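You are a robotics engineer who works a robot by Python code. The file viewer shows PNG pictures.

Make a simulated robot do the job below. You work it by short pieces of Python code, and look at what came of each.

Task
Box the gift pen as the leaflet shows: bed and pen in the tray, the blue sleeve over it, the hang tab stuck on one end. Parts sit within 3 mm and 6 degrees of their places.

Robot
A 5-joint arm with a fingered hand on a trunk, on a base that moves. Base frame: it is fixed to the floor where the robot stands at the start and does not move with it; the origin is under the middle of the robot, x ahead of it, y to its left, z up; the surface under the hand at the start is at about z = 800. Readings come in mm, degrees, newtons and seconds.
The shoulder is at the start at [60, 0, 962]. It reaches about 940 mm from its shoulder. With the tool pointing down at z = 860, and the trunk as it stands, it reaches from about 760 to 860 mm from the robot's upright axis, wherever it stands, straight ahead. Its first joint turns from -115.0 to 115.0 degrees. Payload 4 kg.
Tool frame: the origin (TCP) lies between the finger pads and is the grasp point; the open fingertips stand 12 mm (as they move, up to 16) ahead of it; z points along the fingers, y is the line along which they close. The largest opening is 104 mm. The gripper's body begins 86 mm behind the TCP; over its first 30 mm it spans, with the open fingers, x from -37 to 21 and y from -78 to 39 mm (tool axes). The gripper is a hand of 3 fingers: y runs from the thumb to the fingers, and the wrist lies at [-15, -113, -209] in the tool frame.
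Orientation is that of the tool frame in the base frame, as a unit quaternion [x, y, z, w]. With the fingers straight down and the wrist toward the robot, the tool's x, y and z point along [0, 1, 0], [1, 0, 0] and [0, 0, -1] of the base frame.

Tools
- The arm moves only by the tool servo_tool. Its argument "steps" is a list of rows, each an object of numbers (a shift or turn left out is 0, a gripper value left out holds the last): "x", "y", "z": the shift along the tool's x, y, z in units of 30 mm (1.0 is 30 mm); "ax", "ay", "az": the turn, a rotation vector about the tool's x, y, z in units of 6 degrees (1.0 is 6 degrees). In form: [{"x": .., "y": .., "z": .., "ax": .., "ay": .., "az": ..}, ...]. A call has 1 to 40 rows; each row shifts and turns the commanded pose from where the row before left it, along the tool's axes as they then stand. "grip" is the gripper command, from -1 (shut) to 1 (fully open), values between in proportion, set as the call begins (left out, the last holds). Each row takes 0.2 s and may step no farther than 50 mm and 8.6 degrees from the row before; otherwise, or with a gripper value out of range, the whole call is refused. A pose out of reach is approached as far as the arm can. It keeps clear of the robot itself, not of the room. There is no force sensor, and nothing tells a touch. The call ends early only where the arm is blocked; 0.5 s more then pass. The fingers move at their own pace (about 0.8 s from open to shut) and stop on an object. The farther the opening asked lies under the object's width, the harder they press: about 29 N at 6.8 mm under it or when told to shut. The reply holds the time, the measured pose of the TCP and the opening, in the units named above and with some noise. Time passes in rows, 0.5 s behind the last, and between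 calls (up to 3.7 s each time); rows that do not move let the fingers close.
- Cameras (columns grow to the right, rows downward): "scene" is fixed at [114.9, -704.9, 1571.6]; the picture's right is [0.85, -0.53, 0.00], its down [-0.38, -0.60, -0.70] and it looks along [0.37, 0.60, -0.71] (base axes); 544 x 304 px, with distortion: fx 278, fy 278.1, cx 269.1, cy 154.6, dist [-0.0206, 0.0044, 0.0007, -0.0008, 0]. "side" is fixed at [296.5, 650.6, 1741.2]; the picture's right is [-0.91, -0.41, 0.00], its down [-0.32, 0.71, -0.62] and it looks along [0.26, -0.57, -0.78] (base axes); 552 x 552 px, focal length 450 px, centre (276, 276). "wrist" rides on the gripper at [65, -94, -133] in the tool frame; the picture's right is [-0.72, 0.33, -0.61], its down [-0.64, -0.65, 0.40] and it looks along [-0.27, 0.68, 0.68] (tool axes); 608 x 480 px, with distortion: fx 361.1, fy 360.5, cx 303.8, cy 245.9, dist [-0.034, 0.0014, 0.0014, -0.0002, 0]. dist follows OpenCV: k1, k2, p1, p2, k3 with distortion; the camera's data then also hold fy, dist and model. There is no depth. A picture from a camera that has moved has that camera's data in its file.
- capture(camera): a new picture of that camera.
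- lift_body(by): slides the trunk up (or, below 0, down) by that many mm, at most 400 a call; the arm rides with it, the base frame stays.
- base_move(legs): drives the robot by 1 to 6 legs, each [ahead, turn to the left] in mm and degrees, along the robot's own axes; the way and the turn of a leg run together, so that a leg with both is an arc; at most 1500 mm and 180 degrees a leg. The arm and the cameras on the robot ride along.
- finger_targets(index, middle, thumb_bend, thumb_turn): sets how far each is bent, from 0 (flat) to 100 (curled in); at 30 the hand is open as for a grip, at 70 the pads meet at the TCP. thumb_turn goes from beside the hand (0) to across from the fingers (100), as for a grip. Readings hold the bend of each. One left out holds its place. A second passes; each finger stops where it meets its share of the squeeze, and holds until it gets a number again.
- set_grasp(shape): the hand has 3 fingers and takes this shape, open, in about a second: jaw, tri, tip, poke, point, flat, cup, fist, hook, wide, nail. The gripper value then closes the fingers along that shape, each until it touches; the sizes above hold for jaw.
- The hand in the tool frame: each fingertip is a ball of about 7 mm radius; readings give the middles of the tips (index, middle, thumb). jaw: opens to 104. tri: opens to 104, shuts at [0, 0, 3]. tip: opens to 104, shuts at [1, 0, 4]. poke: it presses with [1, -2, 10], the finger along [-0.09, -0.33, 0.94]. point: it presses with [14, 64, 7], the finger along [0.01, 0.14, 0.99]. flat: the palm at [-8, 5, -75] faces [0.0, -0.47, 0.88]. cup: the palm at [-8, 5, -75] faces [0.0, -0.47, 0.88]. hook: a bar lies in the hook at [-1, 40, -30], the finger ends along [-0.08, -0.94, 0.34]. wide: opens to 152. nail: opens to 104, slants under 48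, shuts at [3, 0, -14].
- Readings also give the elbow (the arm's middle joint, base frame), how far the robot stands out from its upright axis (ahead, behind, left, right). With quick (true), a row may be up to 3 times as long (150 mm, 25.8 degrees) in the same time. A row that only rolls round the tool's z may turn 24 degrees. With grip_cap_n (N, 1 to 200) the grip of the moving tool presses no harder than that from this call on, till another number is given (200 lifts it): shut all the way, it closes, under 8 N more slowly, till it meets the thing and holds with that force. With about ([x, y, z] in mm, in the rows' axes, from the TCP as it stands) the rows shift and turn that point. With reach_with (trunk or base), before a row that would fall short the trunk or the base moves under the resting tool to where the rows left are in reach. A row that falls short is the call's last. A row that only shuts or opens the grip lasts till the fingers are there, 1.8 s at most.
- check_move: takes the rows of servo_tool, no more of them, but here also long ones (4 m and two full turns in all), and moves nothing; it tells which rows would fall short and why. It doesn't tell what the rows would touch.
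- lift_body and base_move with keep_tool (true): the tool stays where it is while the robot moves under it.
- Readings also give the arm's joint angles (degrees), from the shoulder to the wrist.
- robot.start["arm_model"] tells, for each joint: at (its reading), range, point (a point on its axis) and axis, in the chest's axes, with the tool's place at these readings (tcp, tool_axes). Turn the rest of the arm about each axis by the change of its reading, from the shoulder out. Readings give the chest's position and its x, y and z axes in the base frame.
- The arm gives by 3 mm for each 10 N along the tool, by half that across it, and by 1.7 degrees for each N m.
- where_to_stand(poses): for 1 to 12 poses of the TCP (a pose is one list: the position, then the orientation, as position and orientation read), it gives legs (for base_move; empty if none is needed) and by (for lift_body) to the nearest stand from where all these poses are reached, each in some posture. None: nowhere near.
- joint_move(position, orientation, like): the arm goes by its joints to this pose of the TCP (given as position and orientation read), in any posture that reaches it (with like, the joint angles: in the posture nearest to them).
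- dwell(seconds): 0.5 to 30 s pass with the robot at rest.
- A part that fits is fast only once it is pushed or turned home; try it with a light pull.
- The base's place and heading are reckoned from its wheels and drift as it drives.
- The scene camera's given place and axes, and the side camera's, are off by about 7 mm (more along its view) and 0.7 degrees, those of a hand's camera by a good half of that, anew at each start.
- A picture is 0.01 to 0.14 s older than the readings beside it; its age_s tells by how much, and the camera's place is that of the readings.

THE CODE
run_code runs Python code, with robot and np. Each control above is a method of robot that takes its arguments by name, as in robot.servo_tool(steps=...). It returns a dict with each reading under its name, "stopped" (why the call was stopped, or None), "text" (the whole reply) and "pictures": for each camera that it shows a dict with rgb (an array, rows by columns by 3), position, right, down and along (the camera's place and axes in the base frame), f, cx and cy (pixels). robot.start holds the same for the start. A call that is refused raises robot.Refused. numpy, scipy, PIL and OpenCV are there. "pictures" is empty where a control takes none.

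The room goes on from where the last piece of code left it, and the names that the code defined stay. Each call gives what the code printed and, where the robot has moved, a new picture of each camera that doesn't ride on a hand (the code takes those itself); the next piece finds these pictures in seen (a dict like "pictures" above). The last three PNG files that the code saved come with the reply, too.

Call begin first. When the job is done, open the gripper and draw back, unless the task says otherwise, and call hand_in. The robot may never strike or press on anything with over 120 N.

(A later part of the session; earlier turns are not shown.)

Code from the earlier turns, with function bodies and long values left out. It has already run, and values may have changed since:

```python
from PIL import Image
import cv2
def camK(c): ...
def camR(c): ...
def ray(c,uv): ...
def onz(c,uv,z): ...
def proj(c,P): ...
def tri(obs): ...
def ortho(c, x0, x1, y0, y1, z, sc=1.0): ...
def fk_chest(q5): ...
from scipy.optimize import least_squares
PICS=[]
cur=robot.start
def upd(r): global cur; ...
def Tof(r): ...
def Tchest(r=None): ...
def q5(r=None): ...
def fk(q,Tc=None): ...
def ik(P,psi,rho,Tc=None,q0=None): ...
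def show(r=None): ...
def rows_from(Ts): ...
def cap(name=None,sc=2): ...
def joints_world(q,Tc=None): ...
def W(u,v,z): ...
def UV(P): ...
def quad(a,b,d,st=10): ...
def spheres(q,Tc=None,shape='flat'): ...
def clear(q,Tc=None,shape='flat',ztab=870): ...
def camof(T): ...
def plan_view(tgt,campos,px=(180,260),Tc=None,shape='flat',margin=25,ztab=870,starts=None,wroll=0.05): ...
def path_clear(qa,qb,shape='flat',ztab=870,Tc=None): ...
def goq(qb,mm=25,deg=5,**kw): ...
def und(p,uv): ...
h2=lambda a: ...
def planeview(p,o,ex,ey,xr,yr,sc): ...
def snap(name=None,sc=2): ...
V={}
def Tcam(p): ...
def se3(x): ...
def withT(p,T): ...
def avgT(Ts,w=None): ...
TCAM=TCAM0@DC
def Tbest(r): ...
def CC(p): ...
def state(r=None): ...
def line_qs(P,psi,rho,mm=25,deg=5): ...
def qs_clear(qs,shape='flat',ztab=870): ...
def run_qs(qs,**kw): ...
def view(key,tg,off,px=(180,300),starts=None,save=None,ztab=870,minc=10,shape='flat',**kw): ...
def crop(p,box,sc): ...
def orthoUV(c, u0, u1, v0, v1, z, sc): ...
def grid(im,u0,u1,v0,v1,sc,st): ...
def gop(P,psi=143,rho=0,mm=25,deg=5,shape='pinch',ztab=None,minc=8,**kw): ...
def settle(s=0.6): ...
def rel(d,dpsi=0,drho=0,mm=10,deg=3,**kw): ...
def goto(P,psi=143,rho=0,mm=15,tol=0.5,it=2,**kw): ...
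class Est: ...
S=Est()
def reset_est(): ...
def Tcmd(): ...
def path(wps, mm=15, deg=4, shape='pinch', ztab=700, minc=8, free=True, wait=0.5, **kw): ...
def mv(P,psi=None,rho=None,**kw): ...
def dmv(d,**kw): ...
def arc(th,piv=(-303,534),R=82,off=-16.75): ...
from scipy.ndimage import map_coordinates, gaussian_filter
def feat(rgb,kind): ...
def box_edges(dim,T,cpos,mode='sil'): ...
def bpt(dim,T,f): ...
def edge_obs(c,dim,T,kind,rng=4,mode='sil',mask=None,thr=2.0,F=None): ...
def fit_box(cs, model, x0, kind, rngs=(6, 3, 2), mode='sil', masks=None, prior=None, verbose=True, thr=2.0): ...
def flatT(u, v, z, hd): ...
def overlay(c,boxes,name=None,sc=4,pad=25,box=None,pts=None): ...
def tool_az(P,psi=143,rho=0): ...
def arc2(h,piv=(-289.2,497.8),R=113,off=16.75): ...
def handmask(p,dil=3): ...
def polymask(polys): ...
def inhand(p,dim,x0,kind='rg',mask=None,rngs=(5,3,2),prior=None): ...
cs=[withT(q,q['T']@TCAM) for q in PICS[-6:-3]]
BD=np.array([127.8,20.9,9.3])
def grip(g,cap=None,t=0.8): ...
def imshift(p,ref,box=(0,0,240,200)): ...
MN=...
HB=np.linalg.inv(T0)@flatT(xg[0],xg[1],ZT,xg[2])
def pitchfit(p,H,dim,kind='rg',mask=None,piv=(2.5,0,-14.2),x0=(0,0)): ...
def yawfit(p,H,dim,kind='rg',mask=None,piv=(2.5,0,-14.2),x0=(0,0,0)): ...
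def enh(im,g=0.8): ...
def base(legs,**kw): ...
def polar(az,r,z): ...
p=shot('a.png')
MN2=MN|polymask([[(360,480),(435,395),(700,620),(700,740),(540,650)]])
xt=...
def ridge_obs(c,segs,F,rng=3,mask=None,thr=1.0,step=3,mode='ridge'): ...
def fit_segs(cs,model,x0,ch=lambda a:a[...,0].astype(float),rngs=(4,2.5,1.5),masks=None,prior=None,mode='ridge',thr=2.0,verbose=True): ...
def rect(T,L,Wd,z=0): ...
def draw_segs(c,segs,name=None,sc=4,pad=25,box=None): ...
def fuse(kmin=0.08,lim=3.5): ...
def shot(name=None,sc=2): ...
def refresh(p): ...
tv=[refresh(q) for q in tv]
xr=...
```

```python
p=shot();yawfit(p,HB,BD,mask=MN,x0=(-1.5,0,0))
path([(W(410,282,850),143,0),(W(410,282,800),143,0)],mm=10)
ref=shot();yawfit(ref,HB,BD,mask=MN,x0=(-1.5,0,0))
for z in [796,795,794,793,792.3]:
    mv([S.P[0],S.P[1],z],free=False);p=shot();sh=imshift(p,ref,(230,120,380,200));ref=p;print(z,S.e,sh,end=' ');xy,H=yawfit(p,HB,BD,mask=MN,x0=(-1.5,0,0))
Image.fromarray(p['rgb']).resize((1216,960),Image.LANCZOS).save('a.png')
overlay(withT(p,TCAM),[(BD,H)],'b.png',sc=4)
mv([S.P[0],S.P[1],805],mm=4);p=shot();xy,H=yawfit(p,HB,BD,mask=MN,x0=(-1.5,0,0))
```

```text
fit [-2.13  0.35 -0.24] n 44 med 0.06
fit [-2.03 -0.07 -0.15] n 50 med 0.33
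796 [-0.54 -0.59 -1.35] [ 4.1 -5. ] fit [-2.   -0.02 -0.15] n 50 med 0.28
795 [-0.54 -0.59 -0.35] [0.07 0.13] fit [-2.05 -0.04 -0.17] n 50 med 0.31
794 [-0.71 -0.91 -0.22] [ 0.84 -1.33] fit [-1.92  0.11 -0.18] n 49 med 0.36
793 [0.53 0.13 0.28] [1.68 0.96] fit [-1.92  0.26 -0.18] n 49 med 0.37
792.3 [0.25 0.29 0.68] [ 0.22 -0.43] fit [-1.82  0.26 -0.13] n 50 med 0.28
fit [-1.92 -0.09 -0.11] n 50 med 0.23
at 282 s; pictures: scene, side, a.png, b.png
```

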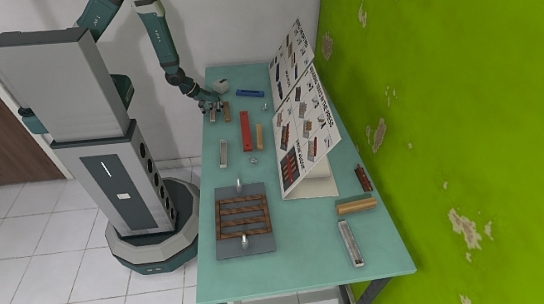

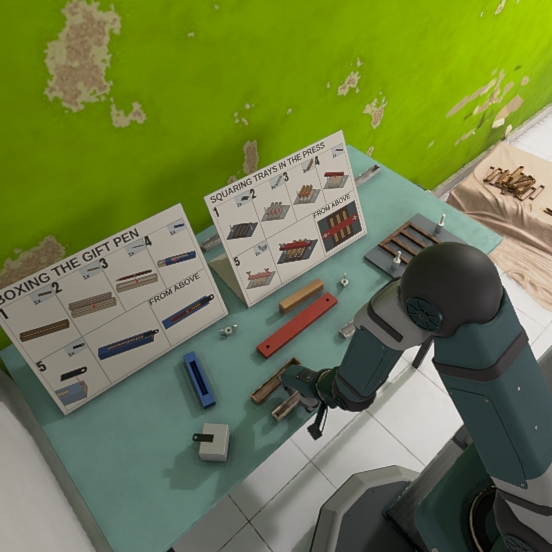

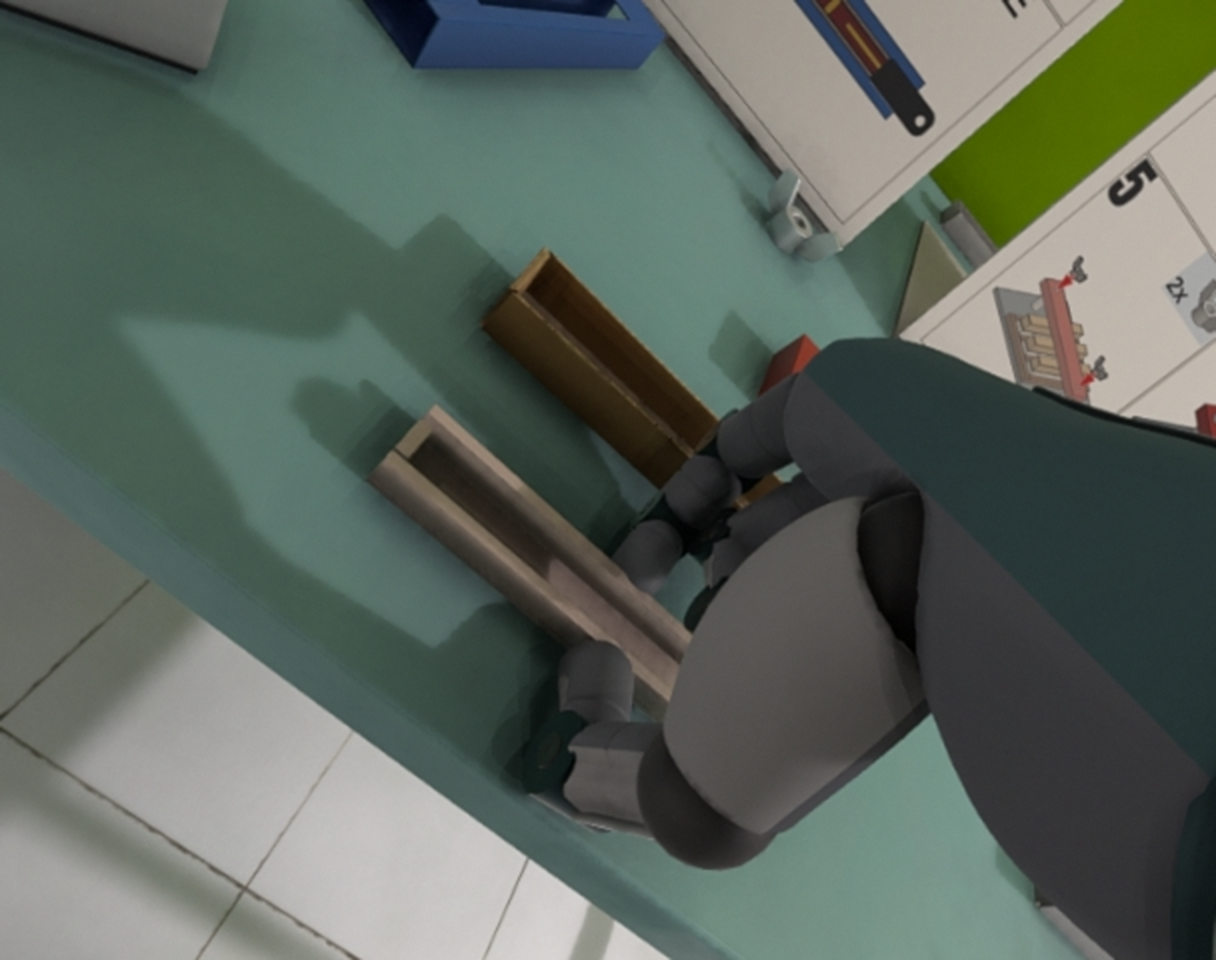

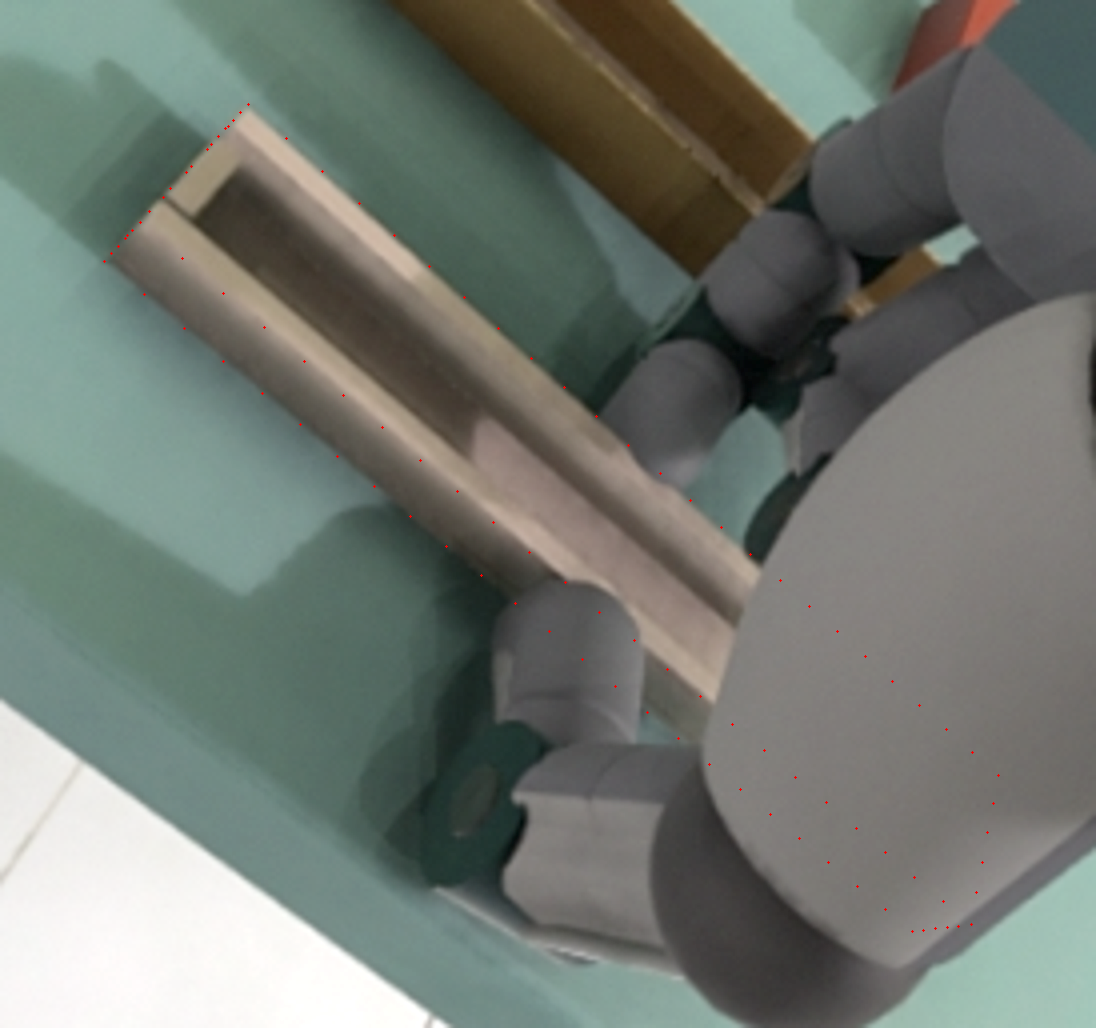

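```python
HB=H.copy()
def hdg(T): a=UV(T[:3,0]);return np.degrees(np.arctan2(a[1],a[0]))
mv([S.P[0],S.P[1],850]);mv(W(400,372,860))
TR=np.array([132.05,22.05]);ZR=815.3
def trayfit(p,x0,mask=None,z=None,verbose=True,rngs=(5,3,1.5)):
    return fit_segs([p],lambda x,i:rect(flatT(x[0],x[1],ZR if z is None else z,x[2]),*TR),x0,masks=[MN2 if mask is None else mask],verbose=verbose,rngs=rngs)
p=shot();xt=trayfit(p,[414.3,343.4,-1.4])
def place_q(target,H,psi=143,rho=0):
    # TCP position that puts the held part's origin at target
    P=np.array(target,float)
    for i in range(4):
        T=fk(ik(P,psi,rho,S.Tc,S.q)[0],S.Tc);P=P+(target-(T@H)[:3,3])
    return P,T@H
P,Tb=place_q(W(xt[0],xt[1],ZR),HB);print(P,hdg(Tb),xt[2])
sh=UV((S.Tc@[60,0,0,1])[:3]);rr=np.linalg.norm(UV(P)[:2]-sh[:2]);d=-np.radians(hdg(Tb)-xt[2])*rr;print(rr,d)
base([[float(d),0]])
mv(W(400,372,860),143,0)
p=shot('a.png');xt=trayfit(p,xt,rngs=(8,5,3,1.5));P,Tb=place_q(W(xt[0],xt[1],ZR),HB);print(P,hdg(Tb),xt[2]);yawfit(p,HB,BD,mask=MN)
```

```text
segs [414.77 343.42  -1.2 ] n 79 med 0.24
[481.04 240.56 809.4 ] -0.2708224880054484 -1.1967745324378303
470.59118656989114 -7.605182702798514
base [8.5, 345.3, 65.2] uv [ 319.61 -130.98] hd from +u -1.11 chest [12.8, 347.9, 1111.1] shoulder [ 383.7  -126.62 1111.11]
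segs [413.25 342.84  -1.4 ] n 91 med 0.24
[479.91 239.39 809.4 ] -0.9647105075803211 -1.3968524873423434
fit [-0.78  0.29  0.07] n 48 med 0.28
at 289 s; pictures: scene, side, a.png
```

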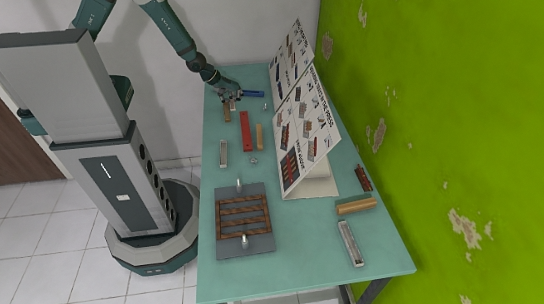

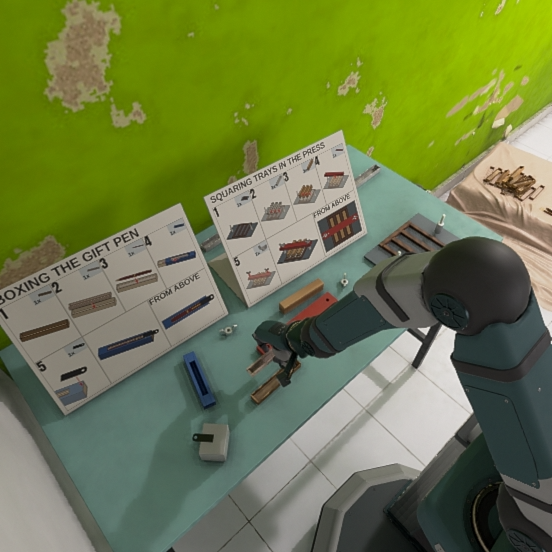

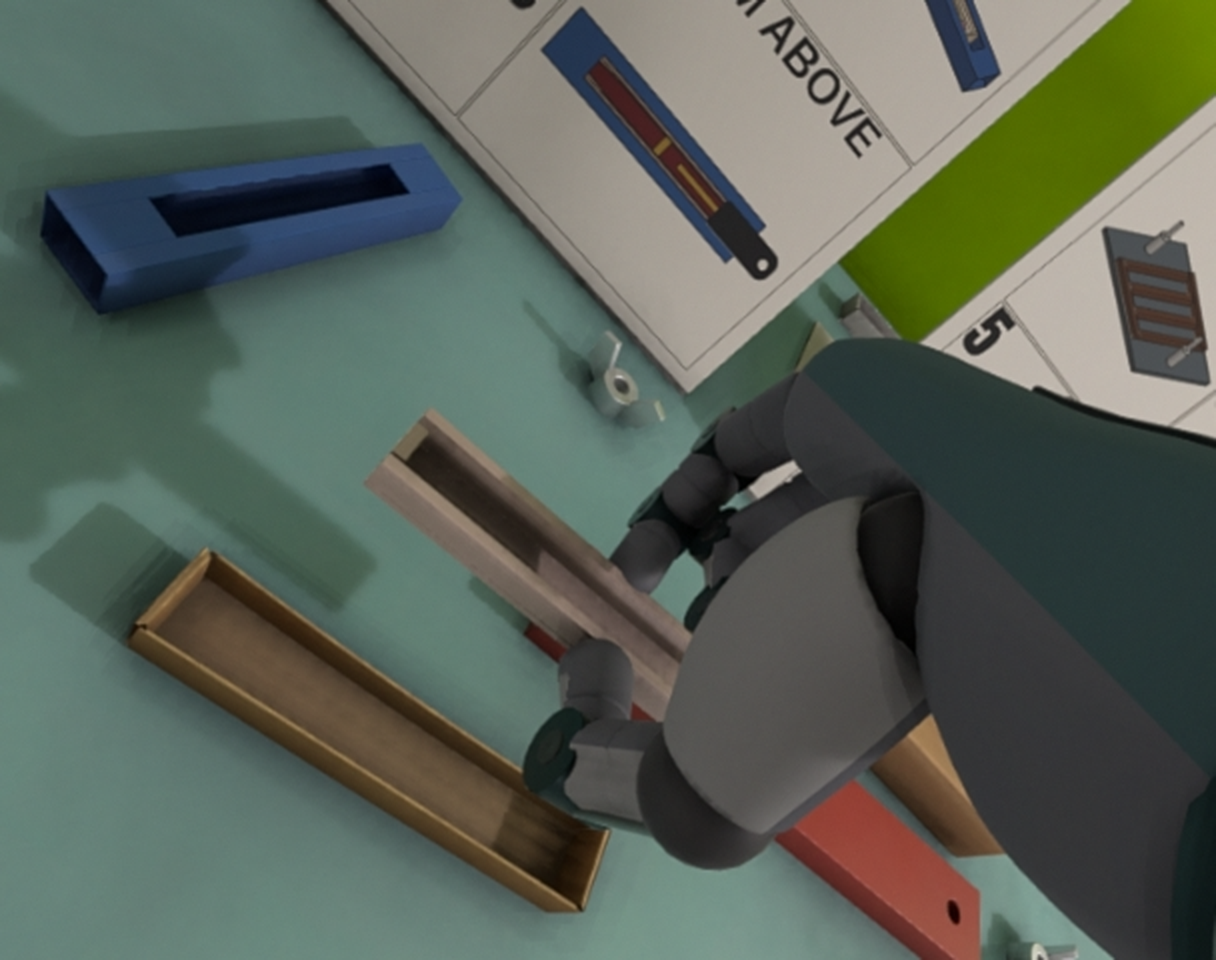

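```python
_,HB=yawfit(p,HB,BD,mask=MN)
P,Tb=place_q(W(xt[0],xt[1],ZR+6),HB)
path([(P+[0,0,20],143,0),(P,143,0)],mm=8)
def bedcheck(name='a.png'):
    global HB,xt
    p=shot();MBed=MN|polymask([[(385,465),(435,400),(700,620),(700,720),(560,625)]])
    xt2=fit_segs([p],lambda x,i:rect(flatT(x[0],x[1],ZR,x[2]),*TR),xt,masks=[MBed],rngs=(3,1.5),prior=lambda x:[(x[2]-xt[2])*3,(x[0]-xt[0])*.3])
    Tb=Tcmd()@HB;Tt=flatT(xt2[0],xt2[1],ZR,xt2[2]);D=np.linalg.inv(Tt)@Tb;print('bed in tray frame',D[:3,3],np.degrees(np.arctan2(D[1,0],D[0,0])))
    draw_segs(p,rect(Tt,*TR)+rect(Tb,*BD[:2]),name,sc=6,box=(150,190,360,390));return p
p=bedcheck();Image.fromarray(enh(crop(p,(150,190,360,390),6))).save('b.png')
```

```text
fit [-0.78  0.29  0.07] n 48 med 0.28
segs [413.35 342.23  -0.87] n 32 med 0.25
bed in tray frame [-0.14 -0.49  6.26] 0.7933436058431033
at 291 s; pictures: scene, side, a.png, b.png
```

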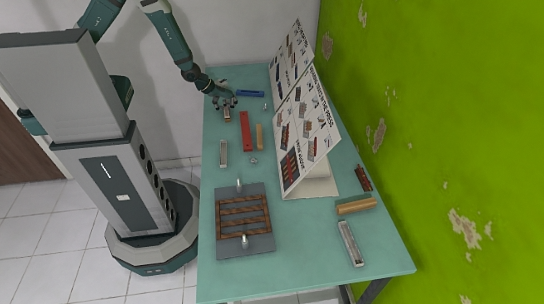

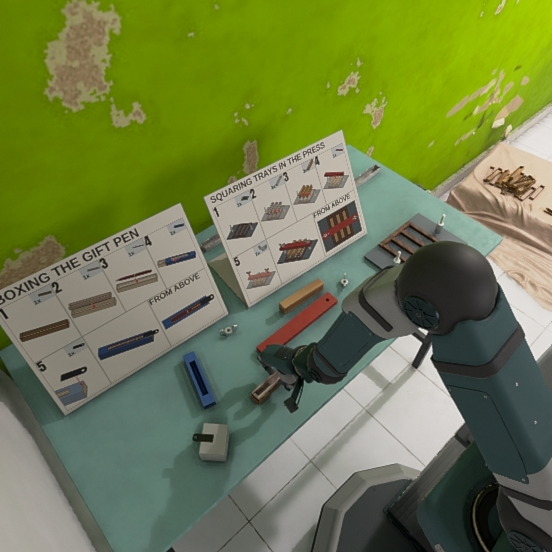

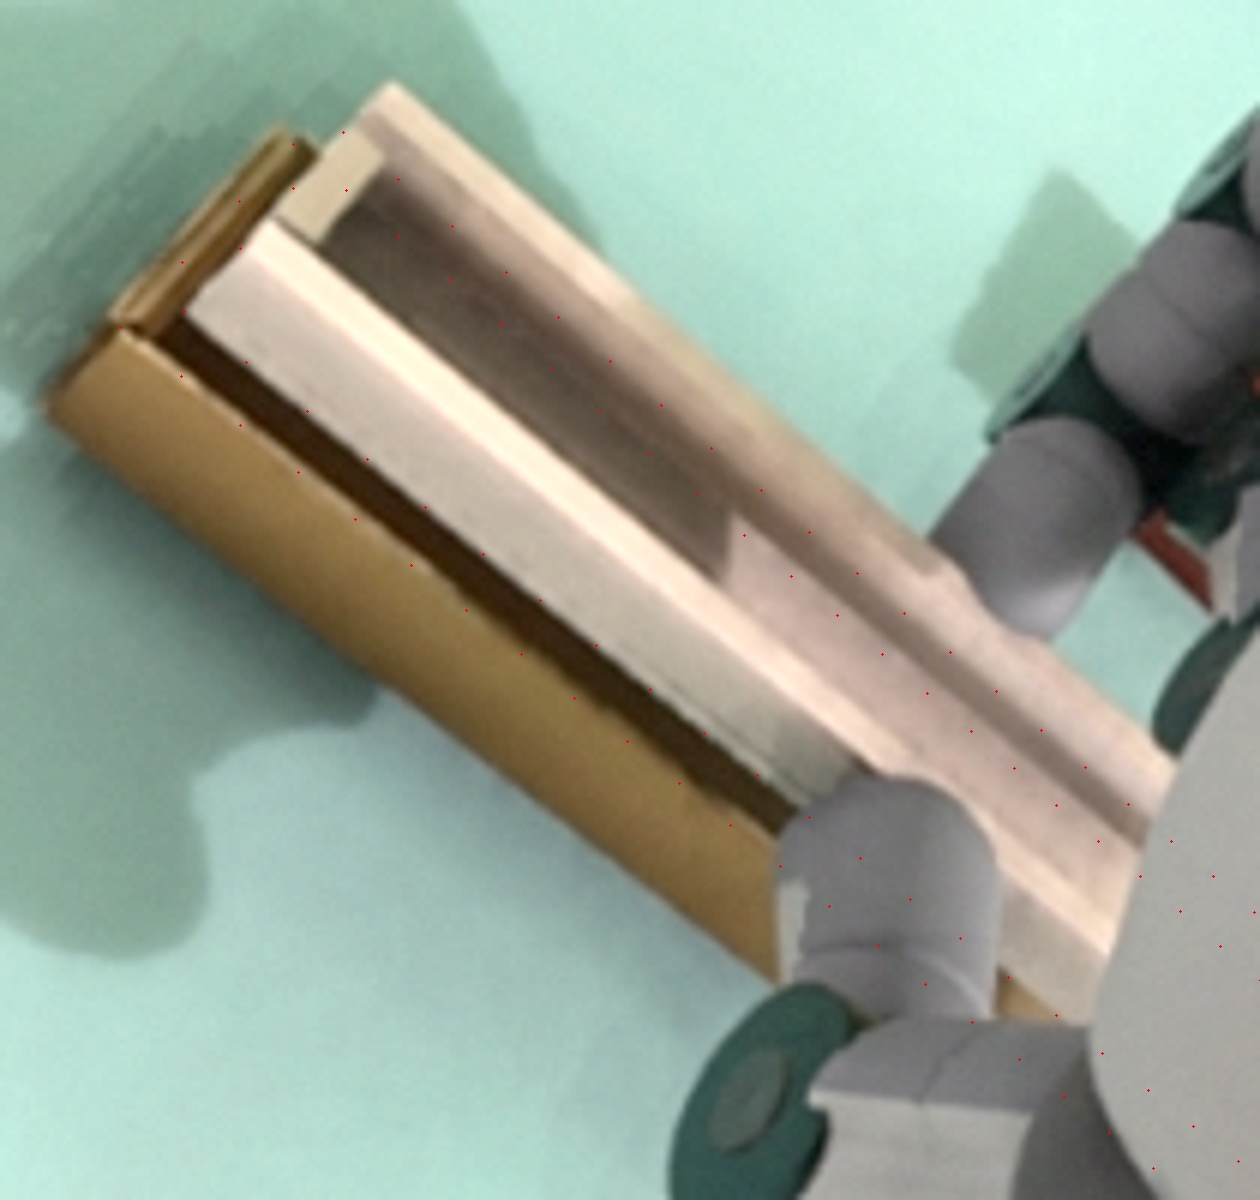

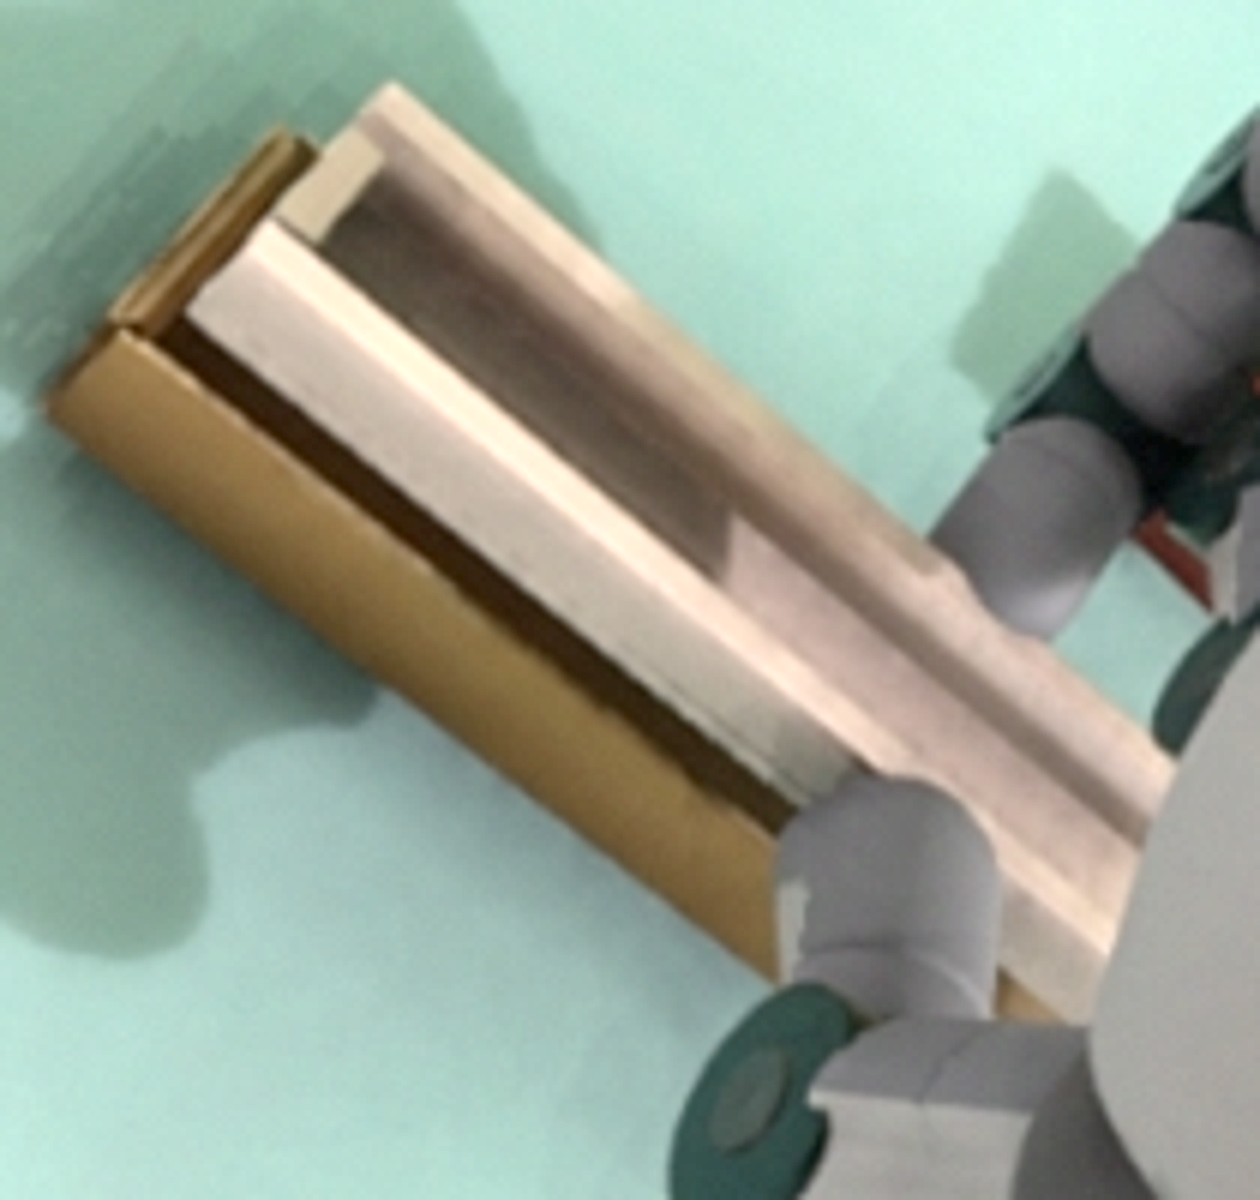

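```python
def nearview(p,name,z=None,ctr=None,hd=None,xr=(-15,75),yr=(-25,25),sc=14):
    Tt=flatT(xt[0],xt[1],ZR if z is None else z,xt[2])
    im=enh(planeview(p,Tt[:3,3],-Tt[:3,0],-Tt[:3,1],(-xr[1],-xr[0]),yr,sc))
    for y in range(-20,21,5): cv2.line(im,(0,int((yr[1]-y)*sc)),(12,int((yr[1]-y)*sc)),(255,0,0),1)
    for y in(-11.02,11.02):
        for X in range(0,im.shape[1],40): cv2.circle(im,(X,int(round((yr[1]-y)*sc))),1,(255,0,0),-1)
    for Y in range(0,im.shape[0],40): cv2.circle(im,(int(round((xr[1]-66.02)*sc)),Y),1,(255,0,0),-1)
    if name: Image.fromarray(im).save(name)
    return im
i0=nearview(p,None)
dmv([0,0,-3.8],mm=2);p=shot();i1=nearview(p,None)
Image.fromarray(np.vstack([i0,i1])).save('a.png');yawfit(p,HB,BD,mask=MN|polymask([[(340,490),(390,470),(570,630),(540,680)]]));print(S.e)
```

```text
fit [-0.18 -0.61  0.11] n 19 med 0.03
[-1.2   1.18  0.13]
at 293 s; pictures: scene, side, a.png
```

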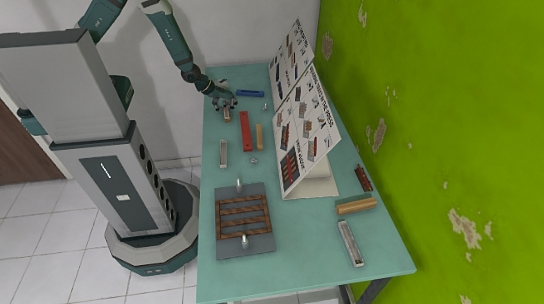

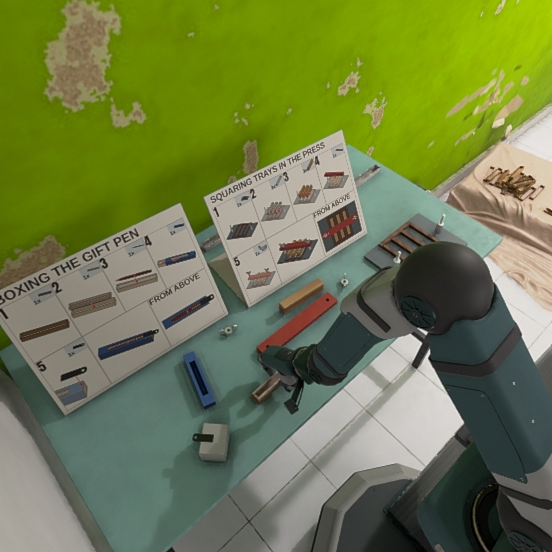

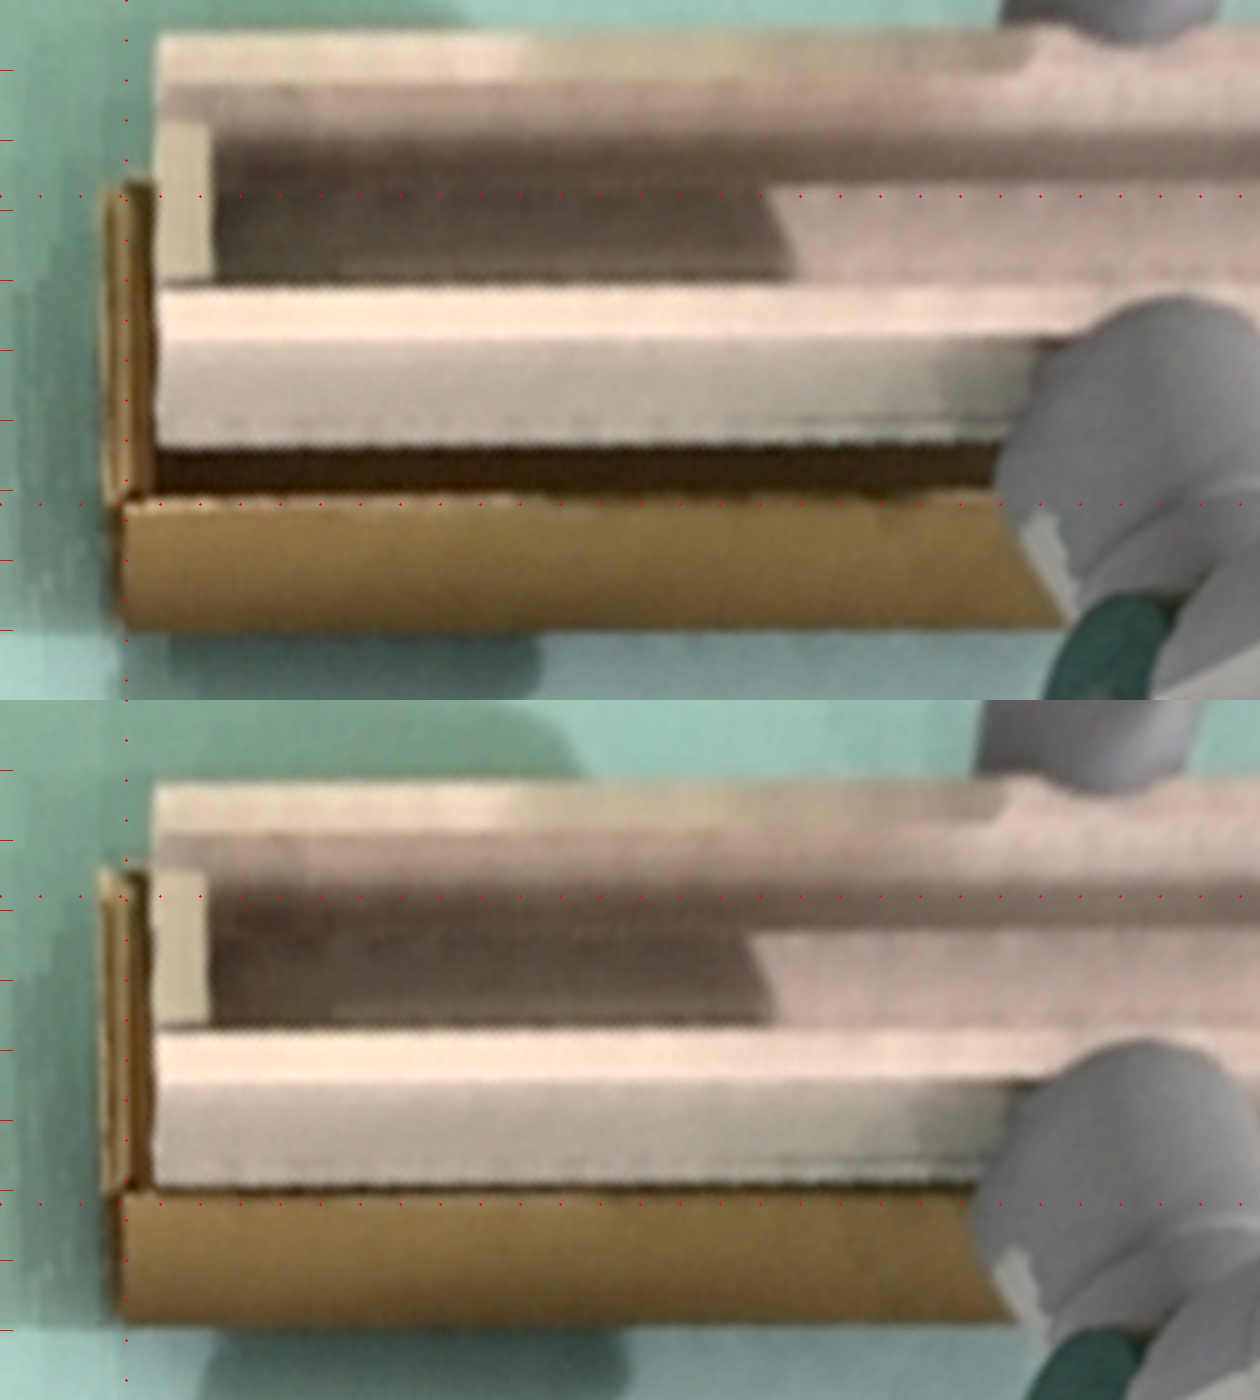

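```python
ims=[]
dmv(W(0.7,0.7,0),free=False);p=shot();ims.append(nearview(p,None,yr=(-22,20),sc=9));print(S.e)
for i in range(3):
    dmv([0,0,-1.2],free=False);p=shot();ims.append(nearview(p,None,yr=(-22,20),sc=9));print(S.P[2],S.e,cur['fingertips'])
Image.fromarray(np.vstack([np.hstack(ims[:2]),np.hstack(ims[2:])])).save('a.png')
```

```text
[-0.24  0.18  0.21]
810.6867651743673 [-1.07 -0.   -0.27] [[2.8, 14.7, -12.8], [-8.4, -3.2, -56.5], [1.2, -17.2, -15.2]]
809.4867651743673 [0.21 0.03 0.27] [[2.9, 15.4, -14.6], [-8.4, -3.2, -56.5], [1.2, -17.2, -15.2]]
808.2867651743672 [0.21 0.08 1.47] [[2.9, 15.4, -14.6], [-8.4, -3.2, -56.5], [1.2, -17.2, -15.2]]
at 296 s; pictures: scene, side, a.png
```

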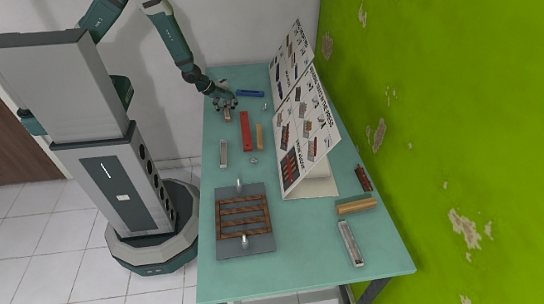

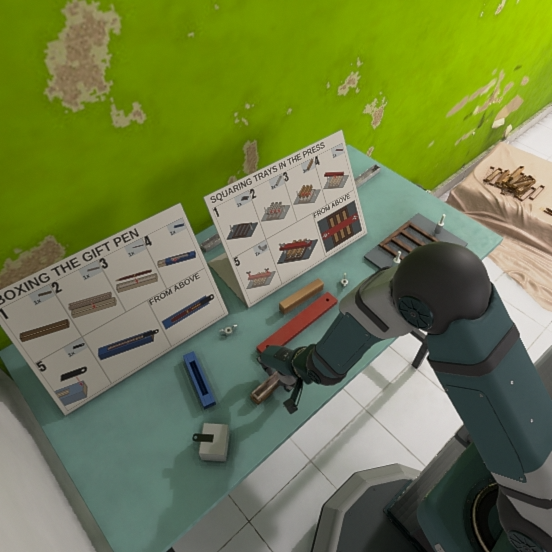

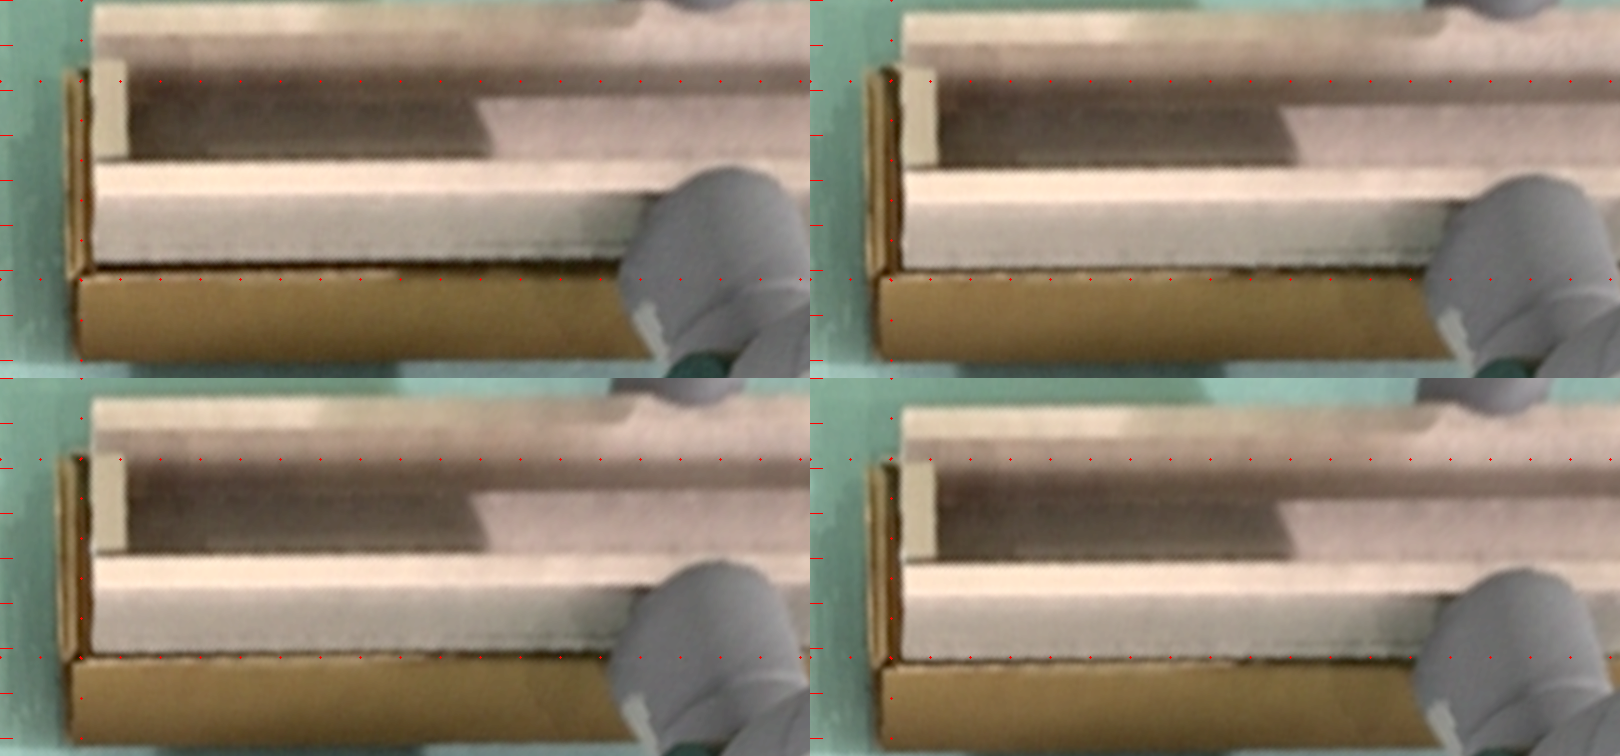

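```python
ims=[]
mv([S.P[0],S.P[1],813],free=False);p=shot();ims.append(nearview(p,None,yr=(-22,20),sc=9));print(S.e)
dmv(W(1.0,0.1,0),free=False);p=shot();ims.append(nearview(p,None,yr=(-22,20),sc=9));print(S.e)
for z in(811.5,810.5):
    mv([S.P[0],S.P[1],z],free=False);p=shot();ims.append(nearview(p,None,yr=(-22,20),sc=9));print(S.P[2],S.e,cur['fingertips'])
Image.fromarray(np.vstack([np.hstack(ims[:2]),np.hstack(ims[2:])])).save('a.png')
```

```text
[ 0.31 -0.08 -0.84]
[ 0.75 -0.38 -0.32]
811.5 [ 0.45 -0.4  -1.1 ] [[3.3, 15.9, -13.2], [-8.4, -3.2, -56.5], [3.2, -16.5, -14.8]]
810.5 [-0.39 -0.46 -0.81] [[3.3, 15.9, -13.2], [-8.4, -3.2, -56.5], [3.2, -16.5, -14.8]]
at 301 s; pictures: scene, side, a.png
```

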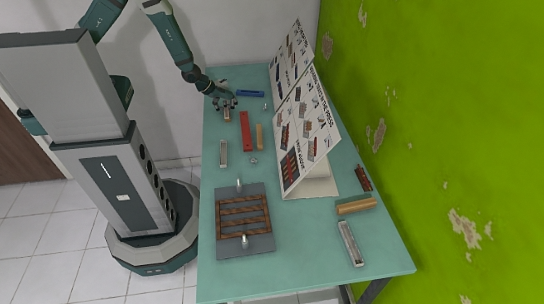

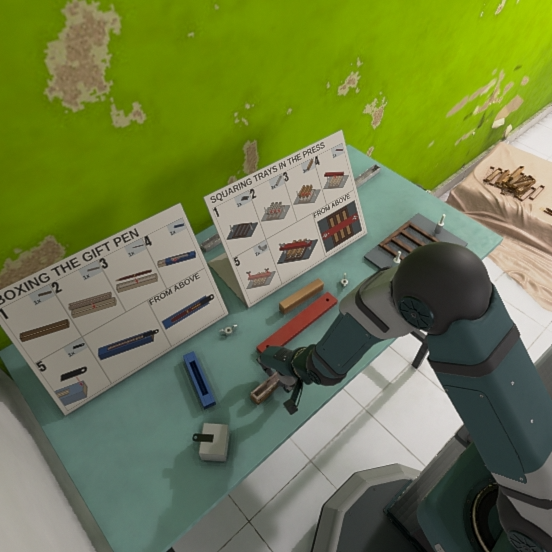

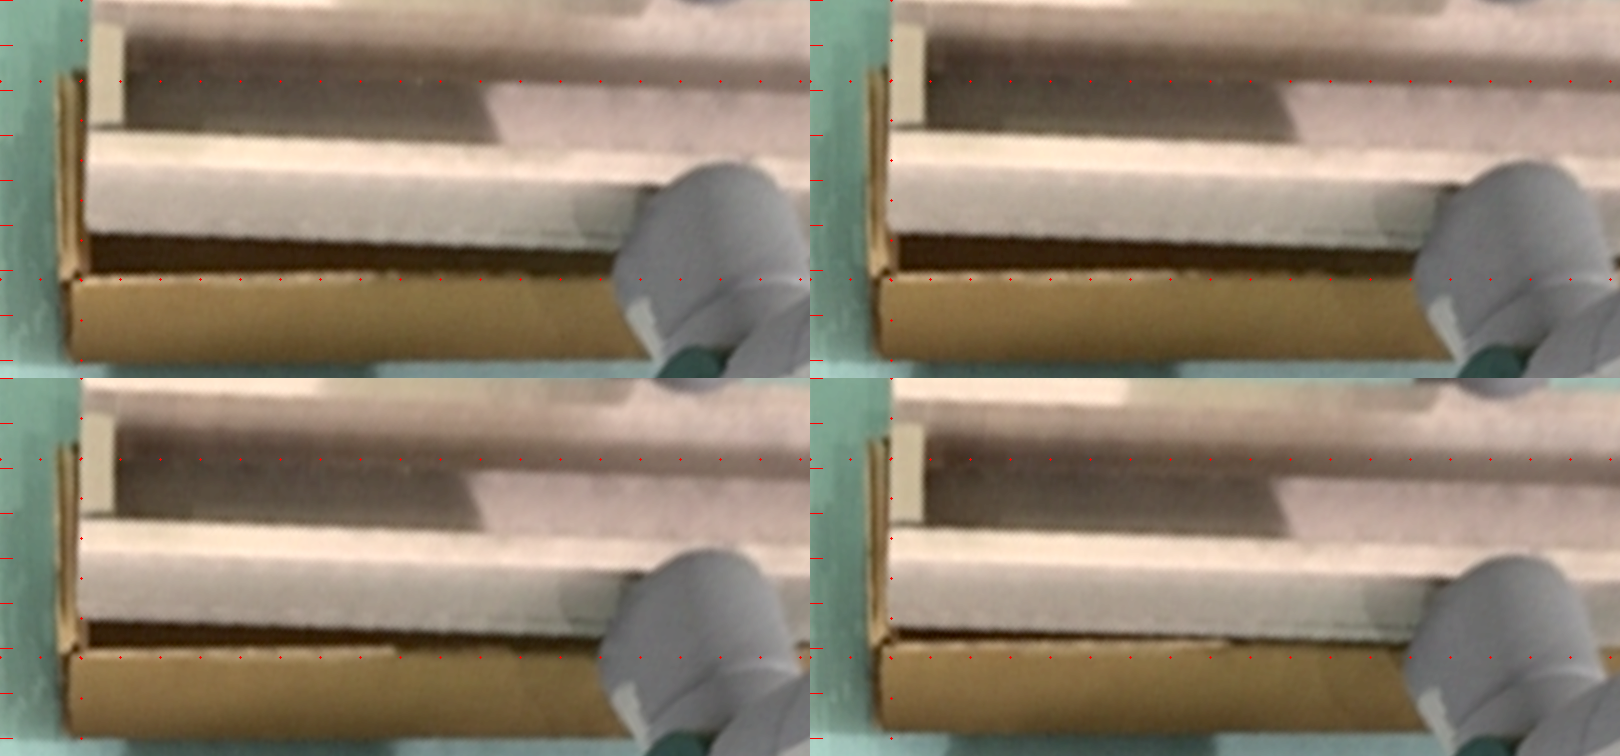

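```python
qs=[PICS[-8],PICS[-5],PICS[-4],PICS[-1]]
for q in qs: print(q['T'][2,3])
ims=[enh(crop(q,(160,190,370,400),3)) for q in qs]
Image.fromarray(np.vstack([np.hstack(ims[:2]),np.hstack(ims[2:])])).save('a.png')
g=lambda q:(lambda a:a/a.mean())(q['rgb'][190:400,160:370].astype(float).mean(2))
A,B=g(qs[0]),g(qs[2]);Image.fromarray(np.clip(np.dstack([A,B,B])*110,0,255).astype(np.uint8)).resize((1050,1050),Image.BICUBIC).save('b.png')
s_=seen['side'];c_=seen['scene']
Image.fromarray(np.hstack([np.array(crop(s_,(240,350,310,420),10)),np.array(crop(c_,(195,75,265,145),10))])).save('c.png')
```

```text
811.8867651743673
808.2867651743672
813.0
810.5000000000001
at 301 s; pictures: a.png, b.png, c.png
```

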